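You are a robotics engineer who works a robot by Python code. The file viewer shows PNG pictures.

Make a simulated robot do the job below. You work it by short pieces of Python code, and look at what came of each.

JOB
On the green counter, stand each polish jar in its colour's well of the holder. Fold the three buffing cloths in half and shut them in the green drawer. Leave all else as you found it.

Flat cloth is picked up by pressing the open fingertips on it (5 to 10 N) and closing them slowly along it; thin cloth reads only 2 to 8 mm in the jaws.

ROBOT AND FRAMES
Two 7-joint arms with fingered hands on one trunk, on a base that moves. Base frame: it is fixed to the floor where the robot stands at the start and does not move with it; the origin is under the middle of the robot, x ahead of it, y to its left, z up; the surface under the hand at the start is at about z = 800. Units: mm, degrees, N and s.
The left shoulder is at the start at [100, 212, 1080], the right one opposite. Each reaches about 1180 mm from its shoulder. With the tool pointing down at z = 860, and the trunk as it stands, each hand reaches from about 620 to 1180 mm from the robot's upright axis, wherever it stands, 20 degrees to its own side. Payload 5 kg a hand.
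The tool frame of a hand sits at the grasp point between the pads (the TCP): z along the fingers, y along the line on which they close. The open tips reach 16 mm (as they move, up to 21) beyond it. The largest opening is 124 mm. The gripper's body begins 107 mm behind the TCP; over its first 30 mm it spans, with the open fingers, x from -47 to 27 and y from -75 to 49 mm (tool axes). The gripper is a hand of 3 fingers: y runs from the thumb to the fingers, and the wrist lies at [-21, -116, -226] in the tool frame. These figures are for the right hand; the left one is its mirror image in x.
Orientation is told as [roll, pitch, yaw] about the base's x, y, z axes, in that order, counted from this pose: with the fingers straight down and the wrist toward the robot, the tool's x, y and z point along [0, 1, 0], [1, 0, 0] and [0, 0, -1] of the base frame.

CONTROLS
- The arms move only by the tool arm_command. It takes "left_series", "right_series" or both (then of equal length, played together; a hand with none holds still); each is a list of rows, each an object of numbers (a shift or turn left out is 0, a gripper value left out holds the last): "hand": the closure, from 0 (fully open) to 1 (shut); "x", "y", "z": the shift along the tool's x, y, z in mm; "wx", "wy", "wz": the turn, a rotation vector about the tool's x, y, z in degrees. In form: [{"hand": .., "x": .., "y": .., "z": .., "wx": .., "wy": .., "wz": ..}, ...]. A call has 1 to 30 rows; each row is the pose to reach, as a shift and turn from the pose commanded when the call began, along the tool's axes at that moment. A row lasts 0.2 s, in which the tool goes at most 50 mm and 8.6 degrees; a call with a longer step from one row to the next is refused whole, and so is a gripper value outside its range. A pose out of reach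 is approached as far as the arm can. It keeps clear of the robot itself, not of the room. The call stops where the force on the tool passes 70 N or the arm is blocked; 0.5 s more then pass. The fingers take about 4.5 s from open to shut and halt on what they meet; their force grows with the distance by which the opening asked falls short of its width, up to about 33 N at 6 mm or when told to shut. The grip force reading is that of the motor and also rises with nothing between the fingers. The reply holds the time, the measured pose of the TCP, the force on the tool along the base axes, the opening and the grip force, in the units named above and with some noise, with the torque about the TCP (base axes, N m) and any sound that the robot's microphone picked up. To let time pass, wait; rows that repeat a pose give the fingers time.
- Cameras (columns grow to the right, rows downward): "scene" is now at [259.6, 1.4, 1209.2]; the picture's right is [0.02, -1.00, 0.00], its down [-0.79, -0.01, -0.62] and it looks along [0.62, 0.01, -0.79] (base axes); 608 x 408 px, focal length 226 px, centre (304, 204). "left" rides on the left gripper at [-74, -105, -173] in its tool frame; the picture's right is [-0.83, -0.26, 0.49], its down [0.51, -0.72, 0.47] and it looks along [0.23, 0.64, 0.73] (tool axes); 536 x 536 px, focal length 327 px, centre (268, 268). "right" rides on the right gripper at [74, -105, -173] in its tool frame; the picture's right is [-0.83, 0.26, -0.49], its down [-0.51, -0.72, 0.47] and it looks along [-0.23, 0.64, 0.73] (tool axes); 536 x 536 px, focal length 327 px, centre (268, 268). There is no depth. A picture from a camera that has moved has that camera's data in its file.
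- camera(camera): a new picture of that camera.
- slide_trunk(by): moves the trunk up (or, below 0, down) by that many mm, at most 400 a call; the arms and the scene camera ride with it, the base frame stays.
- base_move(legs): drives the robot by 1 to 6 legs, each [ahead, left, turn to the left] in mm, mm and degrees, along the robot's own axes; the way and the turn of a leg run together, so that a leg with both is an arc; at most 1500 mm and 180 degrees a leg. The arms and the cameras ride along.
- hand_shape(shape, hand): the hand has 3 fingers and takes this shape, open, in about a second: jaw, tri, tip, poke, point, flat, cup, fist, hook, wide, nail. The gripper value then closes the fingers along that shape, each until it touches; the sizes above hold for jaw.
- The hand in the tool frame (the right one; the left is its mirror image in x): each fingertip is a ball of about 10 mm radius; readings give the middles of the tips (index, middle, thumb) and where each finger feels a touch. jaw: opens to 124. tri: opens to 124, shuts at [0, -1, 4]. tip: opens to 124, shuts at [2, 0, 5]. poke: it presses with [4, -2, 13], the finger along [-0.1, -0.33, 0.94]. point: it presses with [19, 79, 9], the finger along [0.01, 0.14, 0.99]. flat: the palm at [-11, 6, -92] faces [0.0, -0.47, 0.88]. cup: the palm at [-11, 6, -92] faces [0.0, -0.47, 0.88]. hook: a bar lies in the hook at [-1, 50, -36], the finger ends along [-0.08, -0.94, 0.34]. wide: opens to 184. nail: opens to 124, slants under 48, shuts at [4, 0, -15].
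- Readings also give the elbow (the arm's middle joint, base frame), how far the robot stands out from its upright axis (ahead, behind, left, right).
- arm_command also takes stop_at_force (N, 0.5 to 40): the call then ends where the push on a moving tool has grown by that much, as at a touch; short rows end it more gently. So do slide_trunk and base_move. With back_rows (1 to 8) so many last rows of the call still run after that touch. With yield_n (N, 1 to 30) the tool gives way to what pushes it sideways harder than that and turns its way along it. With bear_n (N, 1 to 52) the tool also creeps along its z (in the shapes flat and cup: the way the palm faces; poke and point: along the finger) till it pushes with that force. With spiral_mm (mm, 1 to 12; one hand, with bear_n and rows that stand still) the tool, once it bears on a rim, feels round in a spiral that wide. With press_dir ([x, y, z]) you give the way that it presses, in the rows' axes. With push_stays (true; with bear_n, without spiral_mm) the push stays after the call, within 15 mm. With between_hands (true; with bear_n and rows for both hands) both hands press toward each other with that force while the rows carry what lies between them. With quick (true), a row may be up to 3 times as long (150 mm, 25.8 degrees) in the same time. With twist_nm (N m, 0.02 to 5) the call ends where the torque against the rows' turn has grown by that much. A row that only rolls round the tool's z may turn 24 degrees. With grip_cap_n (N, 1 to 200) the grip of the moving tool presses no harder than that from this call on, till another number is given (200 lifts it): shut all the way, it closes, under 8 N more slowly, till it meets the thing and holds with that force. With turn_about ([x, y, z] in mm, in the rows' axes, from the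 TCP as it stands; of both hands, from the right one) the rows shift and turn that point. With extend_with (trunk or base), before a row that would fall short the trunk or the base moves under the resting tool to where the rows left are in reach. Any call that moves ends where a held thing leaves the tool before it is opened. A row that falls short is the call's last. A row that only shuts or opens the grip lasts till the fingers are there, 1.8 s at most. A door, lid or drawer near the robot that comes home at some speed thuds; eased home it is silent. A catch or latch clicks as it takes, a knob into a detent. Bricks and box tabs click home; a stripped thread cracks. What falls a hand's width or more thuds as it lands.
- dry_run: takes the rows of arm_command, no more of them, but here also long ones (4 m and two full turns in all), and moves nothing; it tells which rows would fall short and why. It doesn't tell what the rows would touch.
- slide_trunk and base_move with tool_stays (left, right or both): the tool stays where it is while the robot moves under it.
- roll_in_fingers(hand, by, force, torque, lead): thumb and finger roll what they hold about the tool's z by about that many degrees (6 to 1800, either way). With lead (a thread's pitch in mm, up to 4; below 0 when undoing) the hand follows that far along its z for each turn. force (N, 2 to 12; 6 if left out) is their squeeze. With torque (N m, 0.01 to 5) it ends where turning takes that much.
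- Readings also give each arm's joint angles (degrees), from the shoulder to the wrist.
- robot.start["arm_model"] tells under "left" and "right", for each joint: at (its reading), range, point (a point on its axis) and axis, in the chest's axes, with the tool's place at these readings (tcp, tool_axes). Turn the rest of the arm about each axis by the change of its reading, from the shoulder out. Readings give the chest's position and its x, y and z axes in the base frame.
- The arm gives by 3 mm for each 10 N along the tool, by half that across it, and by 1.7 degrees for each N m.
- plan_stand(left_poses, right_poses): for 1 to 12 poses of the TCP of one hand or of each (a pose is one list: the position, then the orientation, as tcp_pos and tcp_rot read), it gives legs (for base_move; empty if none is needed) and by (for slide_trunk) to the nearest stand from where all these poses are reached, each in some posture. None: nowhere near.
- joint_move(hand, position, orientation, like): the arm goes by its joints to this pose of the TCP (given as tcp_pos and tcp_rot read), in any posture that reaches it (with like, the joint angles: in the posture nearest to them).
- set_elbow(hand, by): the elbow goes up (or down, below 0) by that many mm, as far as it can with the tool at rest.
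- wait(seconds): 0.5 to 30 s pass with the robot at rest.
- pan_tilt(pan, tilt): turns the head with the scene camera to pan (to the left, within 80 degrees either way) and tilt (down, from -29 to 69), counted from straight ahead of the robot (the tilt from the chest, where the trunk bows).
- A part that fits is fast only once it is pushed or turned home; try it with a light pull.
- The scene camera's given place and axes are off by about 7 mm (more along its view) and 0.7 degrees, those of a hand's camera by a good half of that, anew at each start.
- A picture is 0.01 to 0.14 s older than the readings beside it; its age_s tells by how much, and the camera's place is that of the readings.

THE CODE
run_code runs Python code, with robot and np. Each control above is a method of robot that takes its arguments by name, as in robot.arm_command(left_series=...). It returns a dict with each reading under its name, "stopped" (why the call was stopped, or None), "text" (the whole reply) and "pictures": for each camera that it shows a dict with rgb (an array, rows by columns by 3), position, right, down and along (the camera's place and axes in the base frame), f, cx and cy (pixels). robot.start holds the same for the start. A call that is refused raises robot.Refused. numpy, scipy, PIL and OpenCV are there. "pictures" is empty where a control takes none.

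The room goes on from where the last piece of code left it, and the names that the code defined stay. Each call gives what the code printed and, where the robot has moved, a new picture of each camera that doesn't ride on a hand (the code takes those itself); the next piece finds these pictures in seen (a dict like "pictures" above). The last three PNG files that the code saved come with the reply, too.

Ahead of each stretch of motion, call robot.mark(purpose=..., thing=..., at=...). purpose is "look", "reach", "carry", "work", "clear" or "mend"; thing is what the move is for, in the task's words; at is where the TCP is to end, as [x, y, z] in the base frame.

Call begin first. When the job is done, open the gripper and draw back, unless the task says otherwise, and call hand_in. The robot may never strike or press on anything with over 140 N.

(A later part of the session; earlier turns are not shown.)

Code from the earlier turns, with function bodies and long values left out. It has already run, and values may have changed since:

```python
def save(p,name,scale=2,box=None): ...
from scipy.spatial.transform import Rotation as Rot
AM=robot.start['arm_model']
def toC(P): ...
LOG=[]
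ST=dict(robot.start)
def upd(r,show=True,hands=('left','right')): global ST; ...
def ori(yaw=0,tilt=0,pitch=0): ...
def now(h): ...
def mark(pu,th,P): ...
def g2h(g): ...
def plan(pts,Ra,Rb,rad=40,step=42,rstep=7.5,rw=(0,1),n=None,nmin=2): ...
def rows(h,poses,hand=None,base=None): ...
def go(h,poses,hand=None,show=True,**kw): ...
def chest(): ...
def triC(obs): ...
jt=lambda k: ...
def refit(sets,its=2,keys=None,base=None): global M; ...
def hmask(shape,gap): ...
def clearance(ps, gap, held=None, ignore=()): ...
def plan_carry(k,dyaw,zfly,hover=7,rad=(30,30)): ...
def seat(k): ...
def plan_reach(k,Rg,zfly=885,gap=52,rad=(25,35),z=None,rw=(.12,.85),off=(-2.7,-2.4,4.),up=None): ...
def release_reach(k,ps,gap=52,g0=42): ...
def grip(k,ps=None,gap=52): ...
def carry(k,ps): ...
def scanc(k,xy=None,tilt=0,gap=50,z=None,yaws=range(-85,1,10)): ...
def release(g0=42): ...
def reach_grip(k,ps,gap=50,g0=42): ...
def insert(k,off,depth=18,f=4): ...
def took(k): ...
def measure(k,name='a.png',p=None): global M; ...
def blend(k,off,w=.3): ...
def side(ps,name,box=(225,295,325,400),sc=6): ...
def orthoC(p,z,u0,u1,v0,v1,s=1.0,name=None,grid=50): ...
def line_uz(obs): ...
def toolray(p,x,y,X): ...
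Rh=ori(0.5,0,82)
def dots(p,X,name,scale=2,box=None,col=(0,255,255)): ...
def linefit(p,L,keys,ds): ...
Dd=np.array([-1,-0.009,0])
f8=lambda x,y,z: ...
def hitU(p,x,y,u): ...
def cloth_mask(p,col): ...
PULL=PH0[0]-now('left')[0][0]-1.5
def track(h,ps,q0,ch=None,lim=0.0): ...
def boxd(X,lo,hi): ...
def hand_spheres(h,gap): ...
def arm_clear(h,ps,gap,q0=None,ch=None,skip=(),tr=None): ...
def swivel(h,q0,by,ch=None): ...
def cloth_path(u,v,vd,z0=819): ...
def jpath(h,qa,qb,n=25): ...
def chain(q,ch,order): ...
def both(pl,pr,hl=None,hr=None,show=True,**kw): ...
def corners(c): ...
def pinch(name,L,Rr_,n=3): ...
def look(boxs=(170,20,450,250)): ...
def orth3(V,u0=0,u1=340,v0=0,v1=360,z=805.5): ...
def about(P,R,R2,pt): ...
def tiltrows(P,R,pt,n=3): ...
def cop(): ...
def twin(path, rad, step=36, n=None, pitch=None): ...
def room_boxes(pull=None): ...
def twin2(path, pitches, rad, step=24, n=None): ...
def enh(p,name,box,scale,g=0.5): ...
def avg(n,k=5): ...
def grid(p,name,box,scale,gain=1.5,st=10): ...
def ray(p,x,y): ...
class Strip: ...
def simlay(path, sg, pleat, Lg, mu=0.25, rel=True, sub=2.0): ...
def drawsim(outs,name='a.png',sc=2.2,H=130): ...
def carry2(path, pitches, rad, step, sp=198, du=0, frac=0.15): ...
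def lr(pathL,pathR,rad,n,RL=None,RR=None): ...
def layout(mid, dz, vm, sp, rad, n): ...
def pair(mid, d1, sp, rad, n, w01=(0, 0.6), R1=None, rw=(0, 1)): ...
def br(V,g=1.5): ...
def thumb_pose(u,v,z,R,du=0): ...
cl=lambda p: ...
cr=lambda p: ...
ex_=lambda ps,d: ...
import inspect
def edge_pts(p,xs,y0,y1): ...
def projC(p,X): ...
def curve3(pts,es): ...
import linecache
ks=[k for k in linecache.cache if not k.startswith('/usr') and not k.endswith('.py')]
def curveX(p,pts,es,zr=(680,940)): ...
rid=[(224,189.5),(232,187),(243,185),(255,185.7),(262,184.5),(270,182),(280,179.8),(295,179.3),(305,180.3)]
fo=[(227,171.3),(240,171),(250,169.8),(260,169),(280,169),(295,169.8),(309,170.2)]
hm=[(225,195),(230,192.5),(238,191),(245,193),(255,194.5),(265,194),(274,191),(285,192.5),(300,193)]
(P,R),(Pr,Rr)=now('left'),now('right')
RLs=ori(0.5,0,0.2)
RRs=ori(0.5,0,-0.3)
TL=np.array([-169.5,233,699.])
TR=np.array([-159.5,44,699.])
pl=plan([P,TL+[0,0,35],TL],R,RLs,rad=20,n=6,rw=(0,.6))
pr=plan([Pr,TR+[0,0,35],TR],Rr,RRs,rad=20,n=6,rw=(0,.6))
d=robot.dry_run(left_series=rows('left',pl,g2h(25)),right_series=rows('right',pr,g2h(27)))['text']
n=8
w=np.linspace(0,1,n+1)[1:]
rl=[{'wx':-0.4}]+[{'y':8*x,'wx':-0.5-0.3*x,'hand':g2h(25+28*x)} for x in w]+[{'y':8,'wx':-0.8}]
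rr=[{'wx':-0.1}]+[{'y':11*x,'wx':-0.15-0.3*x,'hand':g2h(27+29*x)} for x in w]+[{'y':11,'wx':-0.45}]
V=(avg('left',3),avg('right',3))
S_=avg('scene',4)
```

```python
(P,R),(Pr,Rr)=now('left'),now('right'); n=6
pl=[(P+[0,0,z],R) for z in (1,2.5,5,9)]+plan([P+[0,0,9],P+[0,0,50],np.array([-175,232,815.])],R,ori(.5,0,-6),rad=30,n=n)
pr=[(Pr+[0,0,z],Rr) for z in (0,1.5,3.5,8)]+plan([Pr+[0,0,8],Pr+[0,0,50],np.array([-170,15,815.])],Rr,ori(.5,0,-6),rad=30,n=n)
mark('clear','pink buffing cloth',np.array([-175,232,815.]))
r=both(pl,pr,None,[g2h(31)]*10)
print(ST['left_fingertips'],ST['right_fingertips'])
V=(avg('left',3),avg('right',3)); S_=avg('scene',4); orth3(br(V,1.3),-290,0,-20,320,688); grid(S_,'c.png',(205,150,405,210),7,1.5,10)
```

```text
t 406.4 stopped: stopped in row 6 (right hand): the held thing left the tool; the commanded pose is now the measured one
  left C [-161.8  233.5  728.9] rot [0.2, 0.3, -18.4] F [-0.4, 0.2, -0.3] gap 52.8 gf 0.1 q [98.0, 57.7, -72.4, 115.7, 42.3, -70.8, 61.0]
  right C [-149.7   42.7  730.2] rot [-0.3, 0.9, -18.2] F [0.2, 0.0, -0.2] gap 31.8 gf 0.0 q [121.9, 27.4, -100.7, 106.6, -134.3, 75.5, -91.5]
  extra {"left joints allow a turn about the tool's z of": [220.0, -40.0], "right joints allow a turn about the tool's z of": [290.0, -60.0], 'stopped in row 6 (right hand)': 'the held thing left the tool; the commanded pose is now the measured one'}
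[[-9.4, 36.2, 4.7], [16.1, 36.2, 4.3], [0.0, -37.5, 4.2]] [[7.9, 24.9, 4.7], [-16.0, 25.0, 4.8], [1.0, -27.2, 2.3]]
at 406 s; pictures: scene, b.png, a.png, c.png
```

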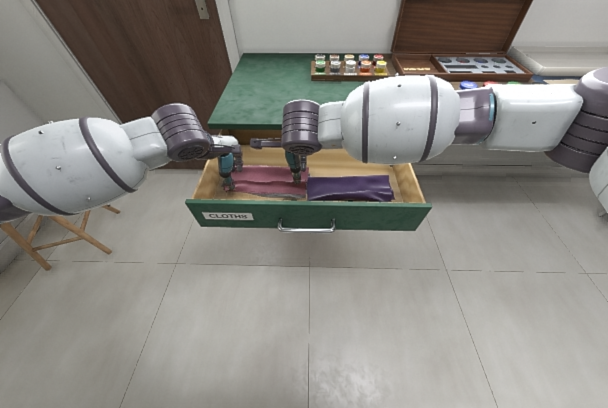

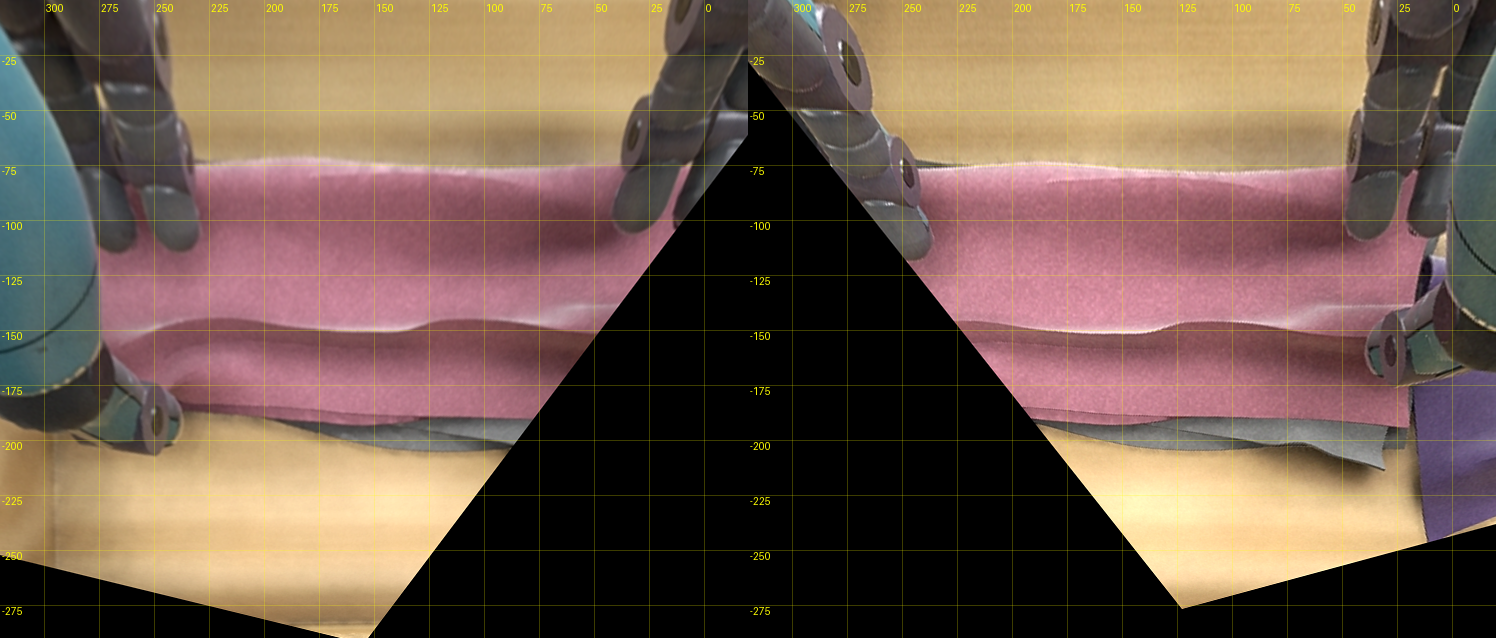

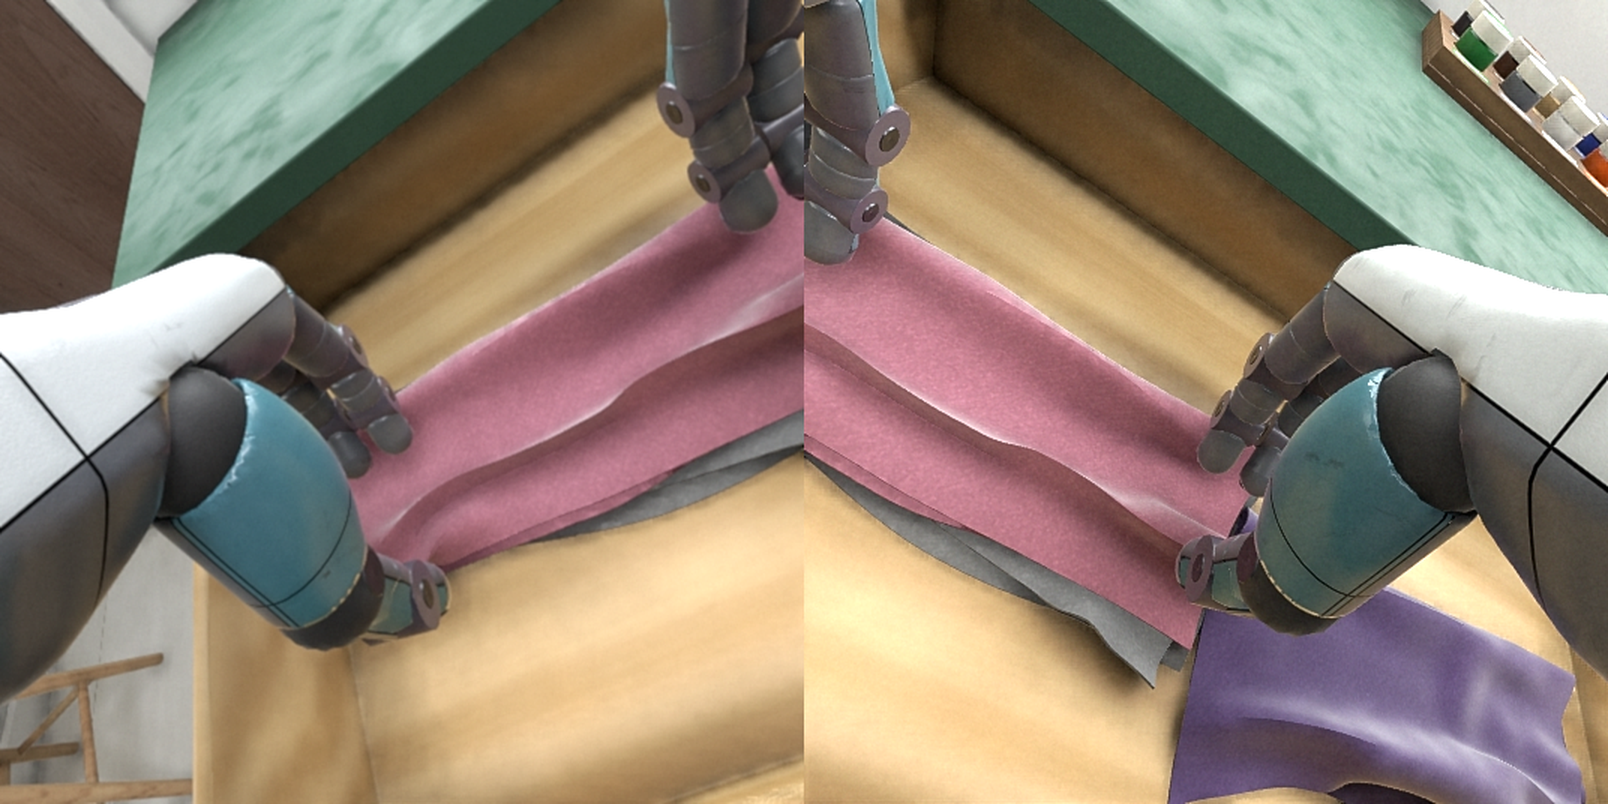

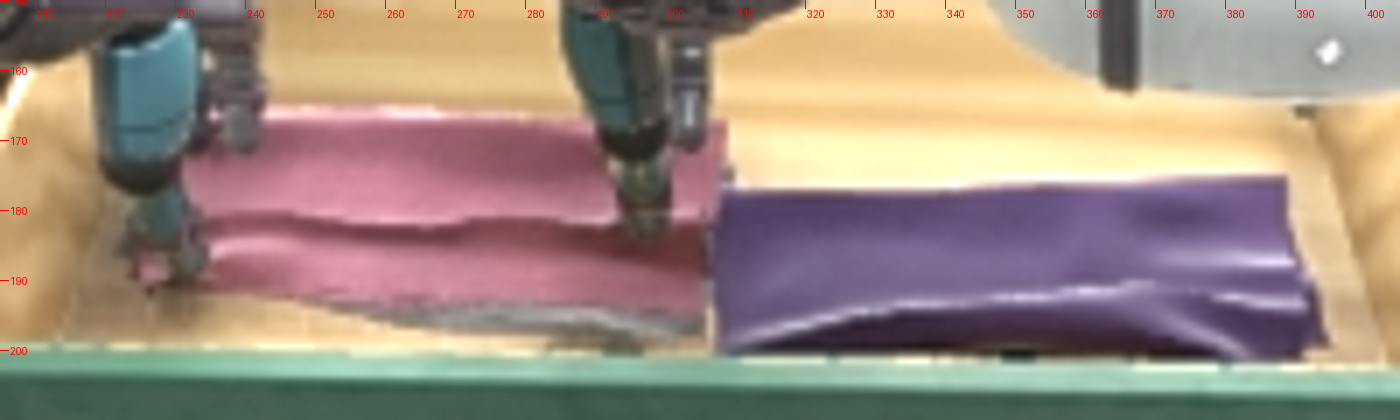

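```python
for i,l in enumerate(LOG):
    if 135<l['clock']<165: print(i,l['clock'],l['robot x, y, heading'],[(h[0],np.round(toC(l[h+'_tcp_pos']),1).tolist(),l[h+'_tcp_rot'],l[h+'_finger_gap'],l[h+'_joint angles']) for h in('left','right') if h+'_tcp_pos' in l])
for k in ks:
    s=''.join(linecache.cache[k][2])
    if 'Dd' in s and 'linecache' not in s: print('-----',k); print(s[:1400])
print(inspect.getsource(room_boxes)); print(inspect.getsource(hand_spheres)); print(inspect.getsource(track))
```

```text
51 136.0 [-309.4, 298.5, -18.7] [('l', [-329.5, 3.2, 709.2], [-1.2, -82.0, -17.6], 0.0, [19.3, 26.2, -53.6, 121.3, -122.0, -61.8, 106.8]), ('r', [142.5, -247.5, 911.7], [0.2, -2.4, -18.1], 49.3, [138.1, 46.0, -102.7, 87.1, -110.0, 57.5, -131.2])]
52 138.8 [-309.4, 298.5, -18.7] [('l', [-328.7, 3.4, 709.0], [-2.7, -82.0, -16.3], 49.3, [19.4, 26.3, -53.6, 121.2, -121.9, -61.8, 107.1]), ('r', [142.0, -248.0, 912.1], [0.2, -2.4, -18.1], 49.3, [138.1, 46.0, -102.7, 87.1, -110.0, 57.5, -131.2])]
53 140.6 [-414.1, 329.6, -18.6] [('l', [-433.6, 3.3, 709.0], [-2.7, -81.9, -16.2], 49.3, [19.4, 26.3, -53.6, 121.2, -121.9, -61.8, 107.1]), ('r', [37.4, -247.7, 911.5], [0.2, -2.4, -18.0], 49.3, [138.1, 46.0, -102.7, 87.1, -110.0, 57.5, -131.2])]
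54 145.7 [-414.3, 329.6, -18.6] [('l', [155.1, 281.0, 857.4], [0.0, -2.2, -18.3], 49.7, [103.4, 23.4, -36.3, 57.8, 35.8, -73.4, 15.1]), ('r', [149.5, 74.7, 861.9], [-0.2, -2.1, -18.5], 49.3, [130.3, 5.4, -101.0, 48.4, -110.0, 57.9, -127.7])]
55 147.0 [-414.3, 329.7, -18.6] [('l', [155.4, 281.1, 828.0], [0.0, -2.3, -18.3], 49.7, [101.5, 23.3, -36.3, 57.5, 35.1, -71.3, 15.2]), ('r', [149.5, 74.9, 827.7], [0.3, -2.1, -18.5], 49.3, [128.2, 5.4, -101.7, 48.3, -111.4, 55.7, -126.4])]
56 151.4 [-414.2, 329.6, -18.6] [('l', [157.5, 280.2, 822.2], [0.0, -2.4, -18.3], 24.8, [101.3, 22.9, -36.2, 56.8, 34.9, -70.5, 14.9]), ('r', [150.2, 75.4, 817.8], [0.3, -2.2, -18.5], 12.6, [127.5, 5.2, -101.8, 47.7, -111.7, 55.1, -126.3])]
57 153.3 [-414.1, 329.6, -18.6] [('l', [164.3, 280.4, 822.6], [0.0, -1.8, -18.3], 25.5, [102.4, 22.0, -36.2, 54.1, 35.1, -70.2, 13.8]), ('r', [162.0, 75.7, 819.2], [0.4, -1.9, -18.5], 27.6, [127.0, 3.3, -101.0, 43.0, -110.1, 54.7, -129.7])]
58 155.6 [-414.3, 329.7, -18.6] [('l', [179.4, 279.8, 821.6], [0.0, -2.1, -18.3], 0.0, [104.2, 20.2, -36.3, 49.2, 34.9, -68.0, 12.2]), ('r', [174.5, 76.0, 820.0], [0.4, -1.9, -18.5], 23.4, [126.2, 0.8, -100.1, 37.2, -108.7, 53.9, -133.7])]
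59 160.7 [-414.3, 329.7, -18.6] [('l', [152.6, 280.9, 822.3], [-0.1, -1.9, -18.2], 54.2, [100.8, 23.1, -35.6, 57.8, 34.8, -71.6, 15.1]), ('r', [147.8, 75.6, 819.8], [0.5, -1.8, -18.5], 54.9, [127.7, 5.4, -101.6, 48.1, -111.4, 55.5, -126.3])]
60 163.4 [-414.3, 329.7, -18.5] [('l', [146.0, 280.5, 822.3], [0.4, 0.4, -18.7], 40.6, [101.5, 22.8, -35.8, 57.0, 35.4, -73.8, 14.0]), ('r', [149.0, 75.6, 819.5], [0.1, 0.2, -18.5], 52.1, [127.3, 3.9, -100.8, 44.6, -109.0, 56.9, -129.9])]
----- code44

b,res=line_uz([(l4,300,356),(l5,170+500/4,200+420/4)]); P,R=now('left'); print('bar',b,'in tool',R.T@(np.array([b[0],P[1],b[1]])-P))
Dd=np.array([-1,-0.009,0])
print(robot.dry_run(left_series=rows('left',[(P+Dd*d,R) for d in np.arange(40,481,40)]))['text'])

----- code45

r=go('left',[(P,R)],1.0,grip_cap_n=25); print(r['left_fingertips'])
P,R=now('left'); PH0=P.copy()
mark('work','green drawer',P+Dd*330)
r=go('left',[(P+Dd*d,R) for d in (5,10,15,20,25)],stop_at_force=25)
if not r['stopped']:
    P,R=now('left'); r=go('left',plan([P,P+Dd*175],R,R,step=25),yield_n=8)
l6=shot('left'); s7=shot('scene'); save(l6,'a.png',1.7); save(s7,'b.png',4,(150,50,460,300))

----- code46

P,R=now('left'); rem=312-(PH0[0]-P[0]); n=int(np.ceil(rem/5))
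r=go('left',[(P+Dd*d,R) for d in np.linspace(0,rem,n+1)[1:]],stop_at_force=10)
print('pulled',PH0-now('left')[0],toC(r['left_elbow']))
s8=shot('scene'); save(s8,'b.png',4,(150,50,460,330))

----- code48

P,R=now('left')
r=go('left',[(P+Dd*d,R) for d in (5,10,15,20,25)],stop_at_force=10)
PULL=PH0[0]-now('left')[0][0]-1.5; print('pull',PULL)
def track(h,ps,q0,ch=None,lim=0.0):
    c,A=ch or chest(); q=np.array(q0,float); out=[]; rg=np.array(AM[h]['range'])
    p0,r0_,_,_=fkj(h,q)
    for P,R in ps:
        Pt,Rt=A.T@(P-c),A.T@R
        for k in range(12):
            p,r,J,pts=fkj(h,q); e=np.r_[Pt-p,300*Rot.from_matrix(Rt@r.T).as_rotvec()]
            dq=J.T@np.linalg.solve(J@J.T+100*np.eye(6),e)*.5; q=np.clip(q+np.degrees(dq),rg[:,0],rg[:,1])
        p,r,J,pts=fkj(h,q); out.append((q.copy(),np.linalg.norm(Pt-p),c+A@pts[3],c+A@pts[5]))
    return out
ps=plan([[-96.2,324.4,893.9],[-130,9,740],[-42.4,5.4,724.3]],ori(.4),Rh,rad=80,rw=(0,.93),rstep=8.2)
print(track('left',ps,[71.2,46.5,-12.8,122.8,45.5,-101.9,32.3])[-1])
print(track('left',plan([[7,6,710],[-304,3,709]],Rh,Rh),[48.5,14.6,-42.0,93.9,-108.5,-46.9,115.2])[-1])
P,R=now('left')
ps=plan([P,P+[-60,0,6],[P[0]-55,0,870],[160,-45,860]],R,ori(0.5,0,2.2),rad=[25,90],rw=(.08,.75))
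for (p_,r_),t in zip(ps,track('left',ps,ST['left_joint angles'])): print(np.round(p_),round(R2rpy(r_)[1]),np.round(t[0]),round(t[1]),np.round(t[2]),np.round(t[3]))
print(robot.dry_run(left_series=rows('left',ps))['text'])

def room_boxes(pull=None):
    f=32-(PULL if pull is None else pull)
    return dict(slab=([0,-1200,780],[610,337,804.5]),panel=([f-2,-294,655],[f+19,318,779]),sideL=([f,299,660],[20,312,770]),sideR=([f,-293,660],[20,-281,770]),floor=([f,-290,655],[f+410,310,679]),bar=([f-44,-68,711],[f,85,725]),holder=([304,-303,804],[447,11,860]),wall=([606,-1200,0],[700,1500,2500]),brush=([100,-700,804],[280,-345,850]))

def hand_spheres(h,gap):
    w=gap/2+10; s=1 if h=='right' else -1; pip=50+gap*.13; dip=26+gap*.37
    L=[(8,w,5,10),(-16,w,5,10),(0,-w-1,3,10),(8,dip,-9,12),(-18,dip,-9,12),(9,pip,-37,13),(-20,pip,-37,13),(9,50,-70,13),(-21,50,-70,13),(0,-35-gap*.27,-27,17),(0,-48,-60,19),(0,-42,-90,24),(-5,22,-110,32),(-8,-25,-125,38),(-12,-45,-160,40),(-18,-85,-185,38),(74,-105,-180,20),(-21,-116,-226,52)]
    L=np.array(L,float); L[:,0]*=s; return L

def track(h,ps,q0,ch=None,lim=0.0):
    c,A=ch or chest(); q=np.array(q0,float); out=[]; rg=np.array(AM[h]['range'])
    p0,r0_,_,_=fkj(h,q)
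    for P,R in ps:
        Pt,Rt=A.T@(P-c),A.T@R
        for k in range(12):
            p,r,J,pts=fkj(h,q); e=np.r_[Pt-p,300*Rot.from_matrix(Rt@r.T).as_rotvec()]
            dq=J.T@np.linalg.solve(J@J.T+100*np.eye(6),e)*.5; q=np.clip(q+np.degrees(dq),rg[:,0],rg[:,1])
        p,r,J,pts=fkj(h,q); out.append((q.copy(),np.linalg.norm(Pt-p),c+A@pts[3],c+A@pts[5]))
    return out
at 406 s; pictures: none, as the robot has not moved
```

```python
(P,R),(Pr,Rr)=now('left'),now('right')
for pitch in (70,82):
    Rg=ori(0.5,0,pitch); n=20
    pl=plan([P,np.array([-170,230,835.]),np.array([-380,130,862.]),np.array([-425,10,745.]),np.array([-385,6,718.])],R,Rg,rad=[55,80,35],n=n,rw=(.15,.97))
    pr=plan([Pr,np.array([-160,35,830.]),np.array([-230,-290,930.])],Rr,Rr,rad=60,n=14); pr+= [pr[-1]]*(n-14)
    print(pitch,max(np.linalg.norm(a[0]-b[0]) for a,b in zip(pl[1:],pl)),max(Rot.from_matrix(a[1]@b[1].T).magnitude()*57.3 for a,b in zip(pl[1:],pl)),max(np.linalg.norm(a[0]-b[0]) for a,b in zip(pr[1:],pr)))
    print(arm_clear('left',pl,50,skip=('floor',)),arm_clear('right',pr,50,skip=('floor',)))
    for (p_,r_),t in zip(pl,track('left',pl,ST['left_joint angles'])): print(np.round(p_),np.round(t[0]),round(t[1]),np.round(t[2]),np.round(t[3]))
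    print(robot.dry_run(left_series=rows('left',pl),right_series=rows('right',pr))['text'][:600])
```

```text
70 33.06945568444917 6.777074308429773 39.40507312176285
{'hand': (np.float64(21.9), 'hand0-bar row19'), 'arm': (np.float64(119.3), 'arm5-panel row0'), 'margin': 0, 'err': 120, 'el': array([-567.,  457.,  756.]), 'q': array([  74.,   35., -106.,  127.,  -78., -103.,   91.])} {'hand': (np.float64(67.0), 'hand9-panel row1'), 'arm': (np.float64(138.3), 'arm5-panel row0'), 'margin': 17, 'err': 0, 'el': array([-619., -656., 1122.]), 'q': array([ 137.,   71.,  -93.,  126., -113.,   74., -122.])}
[-162.  233.  737.] [ 99.  58. -72. 116.  43. -71.  61.] 0 [-557.  597.  965.] [-277.  253.  963.]
[-163.  233.  750.] [ 99.  58. -72. 117.  44. -72.  61.] 0 [-556.  598.  970.] [-278.  253.  976.]
[-165.  232.  769.] [101.  58. -71. 117.  46. -74.  60.] 0 [-554.  599.  977.] [-280.  252.  995.]
[-168.  231.  793.] [102.  58. -70. 118.  48. -76.  60.] 0 [-553.  600.  986.] [-282.  251. 1020.]
[-179.  226.  820.] [104.  59. -69. 122.  48. -78.  61.] 0 [-555.  604.  994.] [-300.  245. 1043.]
[-204.  214.  838.] [104.  61. -69. 128.  44. -79.  65.] 0 [-565.  611.  998.] [-340.  233. 1052.]
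[-234.  200.  843.] [102.  62. -69. 134.  38. -81.  70.] 0 [-576.  617.  994.] [-387.  219. 1045.]
[-263.  186.  847.] [100.  63. -70. 141.  29. -83.  76.] 0 [-585.  620.  988.] [-436.  205. 1033.]
[-293.  171.  851.] [ 97.  63. -72. 144.  18. -86.  80.] 27 [-590.  620.  976.] [-464.  197. 1012.]
[-322.  157.  854.] [ 94.  63. -75. 144.   6. -90.  83.] 81 [-595.  618.  961.] [-474.  193.  975.]
[-350.  139.  852.] [ 90.  61. -80. 144. -10. -95.  84.] 118 [-596.  610.  936.] [-495.  179.  926.]
[-374.  118.  843.] [ 86.  57. -87. 144. -28. -99.  84.] 120 [-589.  590.  898.] [-534.  151.  872.]
[-391.   95.  826.] [  82.   51.  -94.  144.  -45. -102.   82.] 89 [-581.  560.  854.] [-583.  117.  830.]
[-402.   72.  805.] [  78.   46. -100.  144.  -58. -103.   82.] 44 [-576.  529.  817.] [-629.   89.  806.]
[-410.   49.  783.] [  76.   42. -103.  144.  -68. -104.   83.] 0 [-576.  502.  789.] [-664.   68.  795.]
[-418.   28.  763.] [  74.   38. -106.  139.  -75. -104.   84.] 0 [-576.  480.  768.] [-671.   47.  754.]
[-414.   14.  743.] [  73.   36. -106.  134.  -79. -104.   87.] 0 [-575.  465.  756.] [-667.   33.  722.]
[-402.    8.  730.] [  73.   35. -106.  130.  -79. -104.   89.] 0 [-572.  459.  754.] [-654.   27.  700.]
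[-391.    7.  722.] [  74.   35. -106.  128.  -79. -103.   91.] 0 [-569.  458.  755.] [-643.   26.  691.]
[-385.    6.  718.] [  74.   35. -106.  127.  -78. -103.   91.] 0 [-567.  457.  756.] [-637.   25.  686.]
left hand would fall short: row 9, 10, 11, 12, 13, 14, 15, 16, 17, 18, 19, 20 (row 9: joint 4 at its end (1 is at the shoulder); short by 17.0 mm and 3.0 degrees; another posture of the arm reaches the last pose; with extend_with the robot looks for a place from which the rows are in reach)
left fingertips at the last pose, as now bent (base frame): [[93.0, 156.0, 750.0], [101.0, 180.0, 750.0], [71.0, 173.0, 682.0]]
right fingertips at the last pose, as now bent (base frame): [[157.0, -160.0, 925.0], [150.0, -183.0, 925.0], [105.0, -152.0, 927.0]]
82 33.06945568444917 7.933892795231507 39.40507312176285
{'hand': (np.float64(28.6), 'hand0-bar row19'), 'arm': (np.float64(119.3), 'arm5-panel row0'), 'margin': 0, 'err': 115, 'el': array([-582.,  453.,  742.]), 'q': array([  71.,   35., -104.,  120.,  -91., -102.,   95.])} {'hand': (np.float64(67.0), 'hand9-panel row1'), 'arm': (np.float64(138.3), 'arm5-panel row0'), 'margin': 17, 'err': 0, 'el': array([-619., -656., 1122.]), 'q': array([ 137.,   71.,  -93.,  126., -113.,   74., -122.])}
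[-162.  233.  737.] [ 99.  58. -72. 116.  43. -71.  61.] 0 [-557.  597.  965.] [-277.  253.  963.]
[-163.  233.  750.] [ 99.  58. -72. 117.  44. -72.  61.] 0 [-556.  598.  970.] [-278.  253.  976.]
[-165.  232.  769.] [101.  58. -71. 117.  46. -74.  60.] 0 [-554.  599.  977.] [-280.  252.  995.]
[-168.  231.  793.] [102.  58. -70. 118.  48. -76.  60.] 0 [-553.  600.  986.] [-282.  251. 1020.]
[-179.  226.  820.] [104.  59. -69. 122.  48. -78.  61.] 0 [-556.  604.  994.] [-301.  245. 1043.]
[-204.  214.  838.] [103.  61. -69. 128.  43. -79.  66.] 0 [-567.  612.  997.] [-343.  233. 1050.]
[-234.  200.  843.] [101.  62. -69. 135.  35. -80.  71.] 0 [-579.  618.  993.] [-393.  219. 1040.]
[-263.  186.  847.] [ 99.  63. -70. 142.  25. -82.  77.] 0 [-589.  622.  984.] [-444.  205. 1025.]
[-293.  171.  851.] [ 95.  63. -73. 144.  12. -85.  81.] 38 [-597.  622.  971.] [-467.  199.  995.]
[-322.  157.  854.] [ 91.  63. -77. 144.  -3. -89.  84.] 89 [-604.  620.  952.] [-483.  194.  951.]
[-350.  139.  852.] [ 87.  61. -83. 144. -21. -94.  85.] 115 [-607.  610.  922.] [-513.  178.  896.]
[-374.  118.  843.] [ 82.  56. -90. 144. -41. -97.  84.] 101 [-602.  588.  880.] [-559.  149.  843.]
[-391.   95.  826.] [ 78.  51. -96. 144. -58. -99.  83.] 60 [-598.  558.  836.] [-610.  116.  809.]
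[-402.   72.  805.] [  74.   46. -100.  144.  -71. -100.   84.] 9 [-596.  530.  803.] [-651.   91.  792.]
[-410.   49.  783.] [  72.   42. -103.  139.  -81. -100.   86.] 0 [-596.  506.  777.] [-662.   68.  749.]
[-418.   28.  763.] [  71.   39. -105.  132.  -88. -102.   88.] 0 [-595.  482.  756.] [-665.   47.  706.]
[-414.   14.  743.] [  70.   36. -105.  127.  -91. -102.   90.] 0 [-592.  465.  745.] [-657.   33.  672.]
[-402.    8.  730.] [  71.   35. -105.  123.  -92. -102.   92.] 0 [-588.  457.  742.] [-643.   27.  649.]
[-391.    7.  722.] [  71.   35. -105.  121.  -92. -102.   94.] 0 [-584.  454.  742.] [-631.   26.  639.]
[-385.    6.  718.] [  71.   35. -104.  120.  -91. -102.   95.] 0 [-582.  453.  742.] [-625.   25.  635.]
left hand would fall short: row 9, 10, 11, 12, 13, 14, 15, 16, 17, 18, 19, 20 (row 9: joint 4 at its end (1 is at the shoulder); short by 23.0 mm and 5.0 degrees; another posture of the arm reaches the last pose; with extend_with the robot looks for a place from which the rows are in reach)
left fingertips at the last pose, as now bent (base frame): [[86.0, 159.0, 753.0], [94.0, 182.0, 753.0], [79.0, 171.0, 681.0]]
right fingertips at the last pose, as now bent (base frame): [[157.0, -160.0, 925.0], [150.0, -183.0, 925.0], [105.0, -152.0, 927.0]]
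at 406 s; pictures: scene
```

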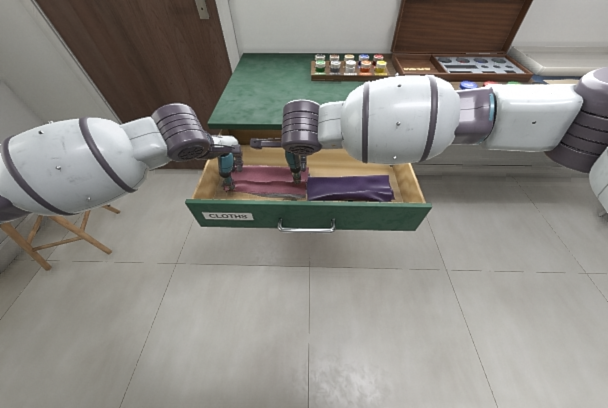

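```python
res=[]
for pitch in (72,82):
  for um,vm,zm in ((-190,60,860),(-230,60,860),(-200,30,870),(-260,40,865)):
    for rw1 in (.55,.65,.75):
        Rg=ori(0.5,0,pitch); n=21
        pl=plan([P,np.array([-166,228,830.]),np.array([um,vm,zm]),np.array([-392,6,862.]),np.array([-392,6,735.]),np.array([-378,6,715.])],R,Rg,rad=[55,70,70,15],n=n,rw=(.12,rw1))
        rs=max(Rot.from_matrix(a[1]@b[1].T).magnitude()*57.3 for a,b in zip(pl[1:],pl)); st=max(np.linalg.norm(a[0]-b[0]) for a,b in zip(pl[1:],pl))
        tr=track('left',pl,ST['left_joint angles']); c=arm_clear('left',pl,44,skip=('floor',),tr=tr)
        print(pitch,um,vm,zm,rw1,round(rs,1),round(st),c['hand'],c['arm'],c['margin'],c['err'],c['q'],round(max(t[0][3] for t in tr)))
print(AM['left']['range'])
```

```text
72 -190 60 860 0.55 12.6 35 (np.float64(14.7), 'hand0-bar row20') (np.float64(119.4), 'arm5-panel row0') 4 0 [  70.   36. -102.  126.  -81.  -99.   92.] 140
72 -190 60 860 0.65 10.3 35 (np.float64(14.7), 'hand0-bar row20') (np.float64(119.4), 'arm5-panel row0') 4 0 [  74.   35. -105.  126.  -80. -102.   93.] 140
72 -190 60 860 0.75 8.7 35 (np.float64(14.7), 'hand0-bar row20') (np.float64(119.4), 'arm5-panel row0') 2 0 [  78.   34. -109.  126.  -78. -106.   93.] 142
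72 -230 60 860 0.55 12.6 34 (np.float64(14.7), 'hand0-bar row20') (np.float64(119.2), 'arm5-panel row0') 3 0 [  70.   36. -101.  126.  -82.  -98.   92.] 141
72 -230 60 860 0.65 10.3 34 (np.float64(14.7), 'hand0-bar row20') (np.float64(119.2), 'arm5-panel row0') 3 0 [  73.   35. -104.  126.  -80. -102.   93.] 141
72 -230 60 860 0.75 8.7 34 (np.float64(14.7), 'hand0-bar row20') (np.float64(119.2), 'arm5-panel row0') 1 0 [  77.   34. -109.  126.  -79. -105.   93.] 143
72 -200 30 870 0.55 12.6 36 (np.float64(14.7), 'hand0-bar row20') (np.float64(119.1), 'arm5-panel row9') 4 0 [  72.   36. -103.  126.  -81. -100.   92.] 140
72 -200 30 870 0.65 10.3 36 (np.float64(14.7), 'hand0-bar row20') (np.float64(119.6), 'arm5-panel row0') 4 0 [  75.   35. -107.  126.  -79. -103.   93.] 140
72 -200 30 870 0.75 8.7 36 (np.float64(14.7), 'hand0-bar row20') (np.float64(119.6), 'arm5-panel row0') 3 0 [  79.   34. -111.  126.  -78. -107.   94.] 141
72 -260 40 865 0.55 12.6 33 (np.float64(14.7), 'hand0-bar row20') (np.float64(119.1), 'arm5-panel row0') 3 0 [  70.   36. -101.  126.  -82.  -98.   92.] 141
72 -260 40 865 0.65 10.3 33 (np.float64(14.7), 'hand0-bar row20') (np.float64(119.1), 'arm5-panel row0') 3 0 [  73.   35. -105.  126.  -80. -102.   93.] 141
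72 -260 40 865 0.75 8.7 33 (np.float64(14.7), 'hand0-bar row20') (np.float64(119.1), 'arm5-panel row0') 1 0 [  77.   34. -109.  126.  -78. -105.   93.] 143
82 -190 60 860 0.55 14.4 35 (np.float64(19.8), 'hand0-bar row20') (np.float64(106.4), 'arm7-bar row10') 9 0 [  68.   35. -100.  119.  -92.  -99.   96.] 135
82 -190 60 860 0.65 11.7 35 (np.float64(19.8), 'hand0-bar row20') (np.float64(119.4), 'arm5-panel row0') 8 0 [  71.   35. -104.  119.  -91. -102.   96.] 136
82 -190 60 860 0.75 9.9 35 (np.float64(19.8), 'hand0-bar row20') (np.float64(119.4), 'arm5-panel row0') 5 0 [  75.   34. -108.  119.  -89. -105.   96.] 139
82 -230 60 860 0.55 14.4 34 (np.float64(19.8), 'hand0-bar row20') (np.float64(118.9), 'arm7-bar row10') 7 0 [ 67.  35. -99. 119. -93. -98.  96.] 137
82 -230 60 860 0.65 11.7 34 (np.float64(19.8), 'hand0-bar row20') (np.float64(119.2), 'arm5-panel row0') 5 0 [  71.   35. -103.  119.  -91. -101.   96.] 139
82 -230 60 860 0.75 9.9 34 (np.float64(19.8), 'hand0-bar row20') (np.float64(119.2), 'arm5-panel row0') 3 0 [  74.   34. -107.  119.  -89. -104.   96.] 141
82 -200 30 870 0.55 14.4 36 (np.float64(19.8), 'hand0-bar row20') (np.float64(101.1), 'arm7-bar row10') 9 0 [  69.   35. -101.  119.  -92. -100.   96.] 135
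82 -200 30 870 0.65 11.7 36 (np.float64(19.8), 'hand0-bar row20') (np.float64(119.6), 'arm5-panel row0') 9 0 [  73.   34. -106.  119.  -90. -103.   96.] 135
82 -200 30 870 0.75 9.9 36 (np.float64(19.8), 'hand0-bar row20') (np.float64(119.6), 'arm5-panel row0') 6 0 [  76.   33. -110.  119.  -88. -106.   96.] 138
82 -260 40 865 0.55 14.4 33 (np.float64(19.8), 'hand0-bar row20') (np.float64(119.1), 'arm5-panel row0') 5 0 [ 67.  35. -99. 119. -93. -98.  96.] 139
82 -260 40 865 0.65 11.7 33 (np.float64(19.8), 'hand0-bar row20') (np.float64(119.1), 'arm5-panel row0') 4 0 [  71.   35. -103.  119.  -91. -101.   96.] 140
82 -260 40 865 0.75 9.9 33 (np.float64(19.8), 'hand0-bar row20') (np.float64(119.1), 'arm5-panel row0') 3 0 [  74.   34. -107.  119.  -89. -104.   96.] 141
[[-66.0, 170.0], [-23.0, 147.0], [-147.0, 147.0], [2.0, 144.0], [-164.0, 164.0], [-115.0, 115.0], [-172.0, 172.0]]
at 406 s; pictures: none, as the robot has not moved
```

```python
(P,R),(Pr,Rr)=now('left'),now('right'); n=25
pl=plan([P,np.array([-166,228,830.]),np.array([-195,45,864.]),np.array([-392,6,862.]),np.array([-392,5,730.]),np.array([-376,4,712.])],R,Rh,rad=[55,70,70,15],n=n,rw=(.11,.76))
pr=plan([Pr,np.array([-152,30,830.]),np.array([-170,-300,920.])],Rr,Rr,rad=55,n=16); pr+=[pr[-1]]*(n-16)
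print(max(Rot.from_matrix(a[1]@b[1].T).magnitude()*57.3 for a,b in zip(pl[1:],pl)),[round(a[0][1]-b[0][1]) for a,b in zip(pl,pr)])
print(arm_clear('left',pl,44,skip=('floor',)),arm_clear('right',pr,50,skip=('floor',)))
d=robot.dry_run(left_series=rows('left',pl,g2h(44)),right_series=rows('right',pr,g2h(60)))['text']; print(d[:400])
```

```text
8.02064064423141 [192, 193, 195, 203, 221, 237, 245, 249, 253, 257, 263, 274, 290, 305, 315, 318, 312, 308, 306, 305, 305, 305, 305, 304, 304]
{'hand': (np.float64(16.2), 'hand0-bar row24'), 'arm': (np.float64(118.2), 'arm5-panel row0'), 'margin': 5, 'err': 0, 'el': array([-554.,  443.,  756.]), 'q': array([  76.,   33., -109.,  119.,  -89., -106.,   96.])} {'hand': (np.float64(69.1), 'hand9-panel row1'), 'arm': (np.float64(136.6), 'arm7-panel row0'), 'margin': 25, 'err': 0, 'el': array([-588., -641., 1122.]), 'q': array([ 136.,   67.,  -94.,  118., -113.,   71., -126.])}
every row is in reach
left fingertips at the last pose, as now bent (base frame): [[94.0, 154.0, 747.0], [102.0, 178.0, 747.0], [87.0, 166.0, 675.0]]
right fingertips at the last pose, as now bent (base frame): [[211.0, -189.0, 915.0], [203.0, -212.0, 915.0], [159.0, -181.0, 917.0]]
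at 406 s; pictures: scene
```

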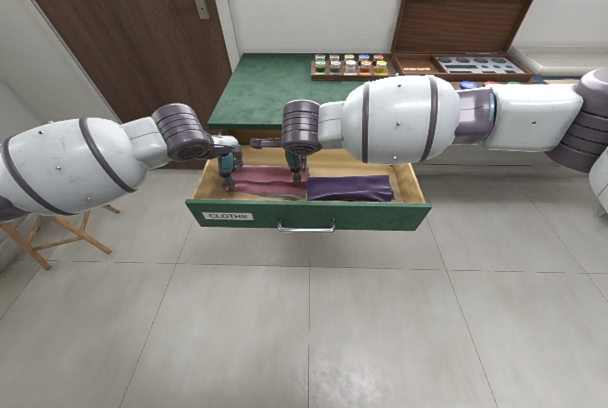

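```python
mark('reach','green drawer handle',np.array([-329,4,710.]))
r=both(pl,pr,g2h(44),[None]*3+[0.0]*22)
print(ST['left_fingertips'],toC(ST['left_elbow']))
V=(avg('left',3),avg('right',3)); S_=avg('scene',4)
save(V[0],'a.png',1.7); save(br(V,1.2)[1],'b.png',1.7); grid(S_,'c.png',(180,120,440,290),5,1.3,20)
```

```text
t 411.8 stopped: None
  left C [-375.6    3.9  711.4] rot [0.5, -82.2, -19.0] F [-0.7, 0.7, -1.1] gap 41.6 gf 0.1 q [66.7, 35.0, -98.7, 118.7, -92.8, -97.3, 96.2]
  right C [-169.9 -300.   920.2] rot [-0.4, 0.8, -18.2] F [0.5, -0.2, 0.2] gap 123.5 gf 0.1 q [136.0, 67.2, -93.9, 117.6, -113.2, 70.6, -125.6]
  extra {"left joints allow a turn about the tool's z of": [260.0, -110.0], "right joints allow a turn about the tool's z of": [310.0, -30.0]}
[[-9.8, 31.5, 4.3], [16.7, 31.2, 4.5], [-0.2, -32.9, 4.8]] [-606.96  455.    729.  ]
at 412 s; pictures: scene, a.png, b.png, c.png
```

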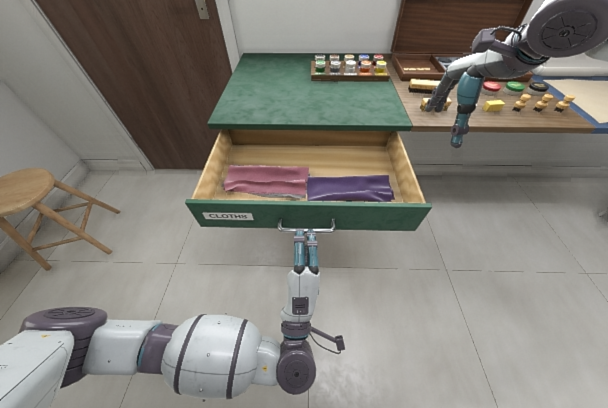

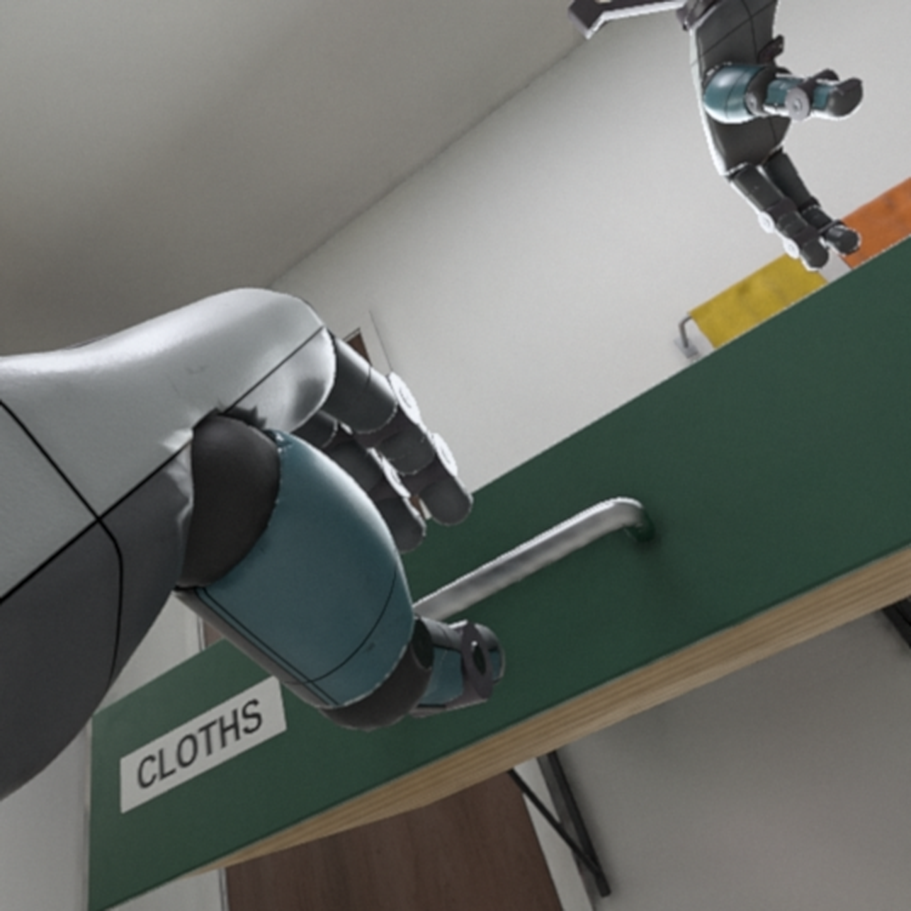

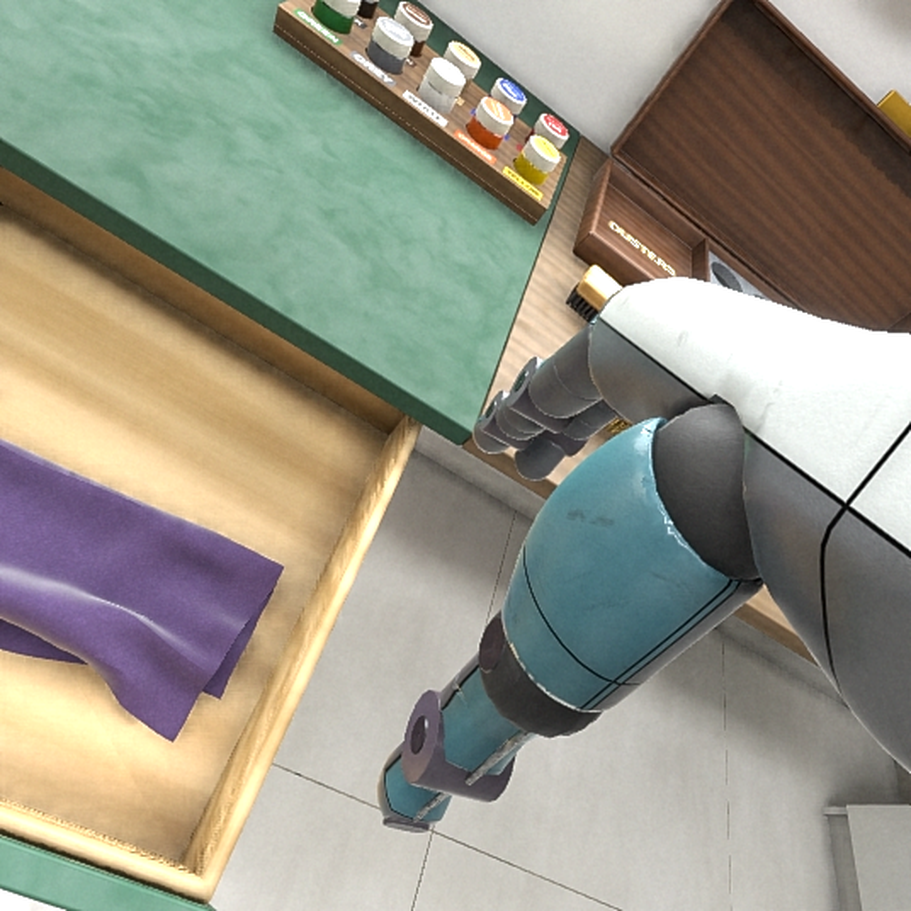

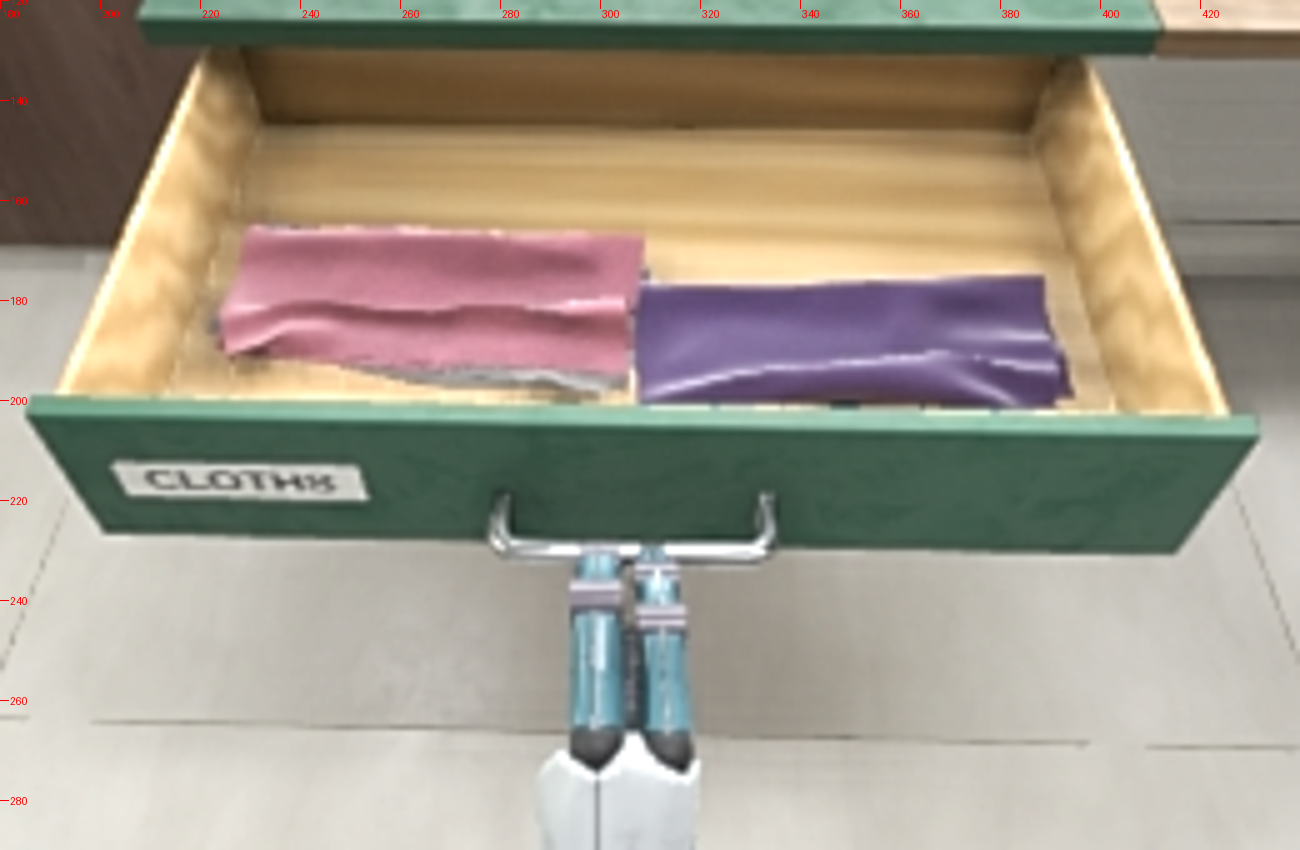

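```python
b,res=line_uz([(V[0],294,336.5),(S_,290,229.7)]); print(b,res)
for u in (-345,-341,-337,-333): print(np.round(hitU(V[0],294,336.5,u),1))
P,R=now('left')
ps=[(np.array([-329,4,710.])-Dd*d,Rh) for d in np.arange(0,351,35)]
print(robot.dry_run(left_series=rows('left',ps))['text'][:300]); print(track('left',ps,ST['left_joint angles'])[-1])
```

```text
[-337.54  712.02] [0. 0.]
[-345.    -5.4  709.2]
[-341.    -4.2  710.7]
[-337.    -3.   712.2]
[-333.    -1.7  713.7]
every row is in reach
left fingertips at the last pose, as now bent (base frame): [[471.0, 30.0, 739.0], [478.0, 54.0, 739.0], [464.0, 42.0, 676.0]]
(array([ 86.18,  22.13, -86.69,  75.7 , -73.39, -74.65, 123.59]), np.float64(0.008822096857873156), array([-459.87,  357.75,  794.89]), array([-218.66,   26.34,  626.73]))
at 412 s; pictures: scene
```

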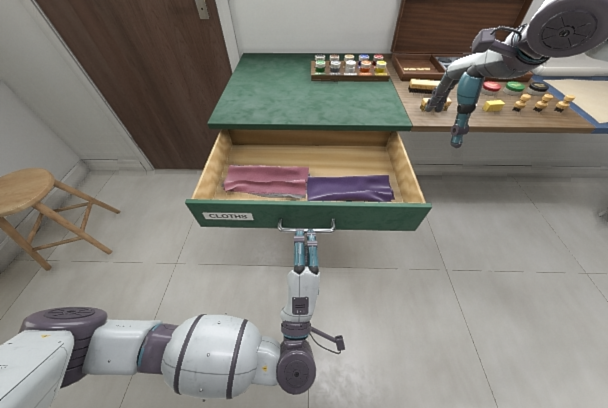

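```python
P,R=now('left'); G=np.array([-332,4,711.])
ps=plan([P,G],R,Rh,n=4)
r=go('left',ps+[(G,Rh)],[None]*4+[1.0],grip_cap_n=25); print(ST['left_fingertips'])
P,R=now('left'); PH1=P.copy()
mark('work','green drawer',P-Dd*PULL)
r=go('left',plan([P,P-Dd*305],R,R,step=26),yield_n=8)
print('pushed',now('left')[0]-PH1)
S_=avg('scene',4); grid(S_,'c.png',(180,90,440,230),5,1.3,20); save(avg('right',2),'b.png',1.6)
```

```text
t 415.1 stopped: None
  left C [-330.1    5.5  711.9] rot [-0.3, -81.7, -17.5] F [7.0, 2.6, 0.1] gap 0.0 gf 25.2 q [69.0, 34.6, -96.1, 116.2, -88.6, -95.3, 98.4]
  extra {'left_touch': [[-14.8, 5.0, -8.1], [15.3, 2.7, -4.9], [-1.2, -6.5, -8.2]], "left joints allow a turn about the tool's z of": [260.0, -120.0]}
[[-14.8, 6.3, 6.4], [15.4, 3.2, 4.1], [-0.9, -9.5, 2.8]]
t 418.5 stopped: None
  left C [-30.8   4.1 713.7] rot [-0.7, -81.6, -17.9] F [-7.0, 1.5, 3.7] gap 0.0 gf 24.7 q [79.8, 24.9, -80.7, 84.5, -77.4, -73.4, 117.6]
  extra {'left_touch': [[-6.4, 3.9, -15.0], None, None], "left joints allow a turn about the tool's z of": [310.0, -150.0]}
pushed [299.33  -1.47   1.8 ]
at 418 s; pictures: scene, c.png, b.png
```

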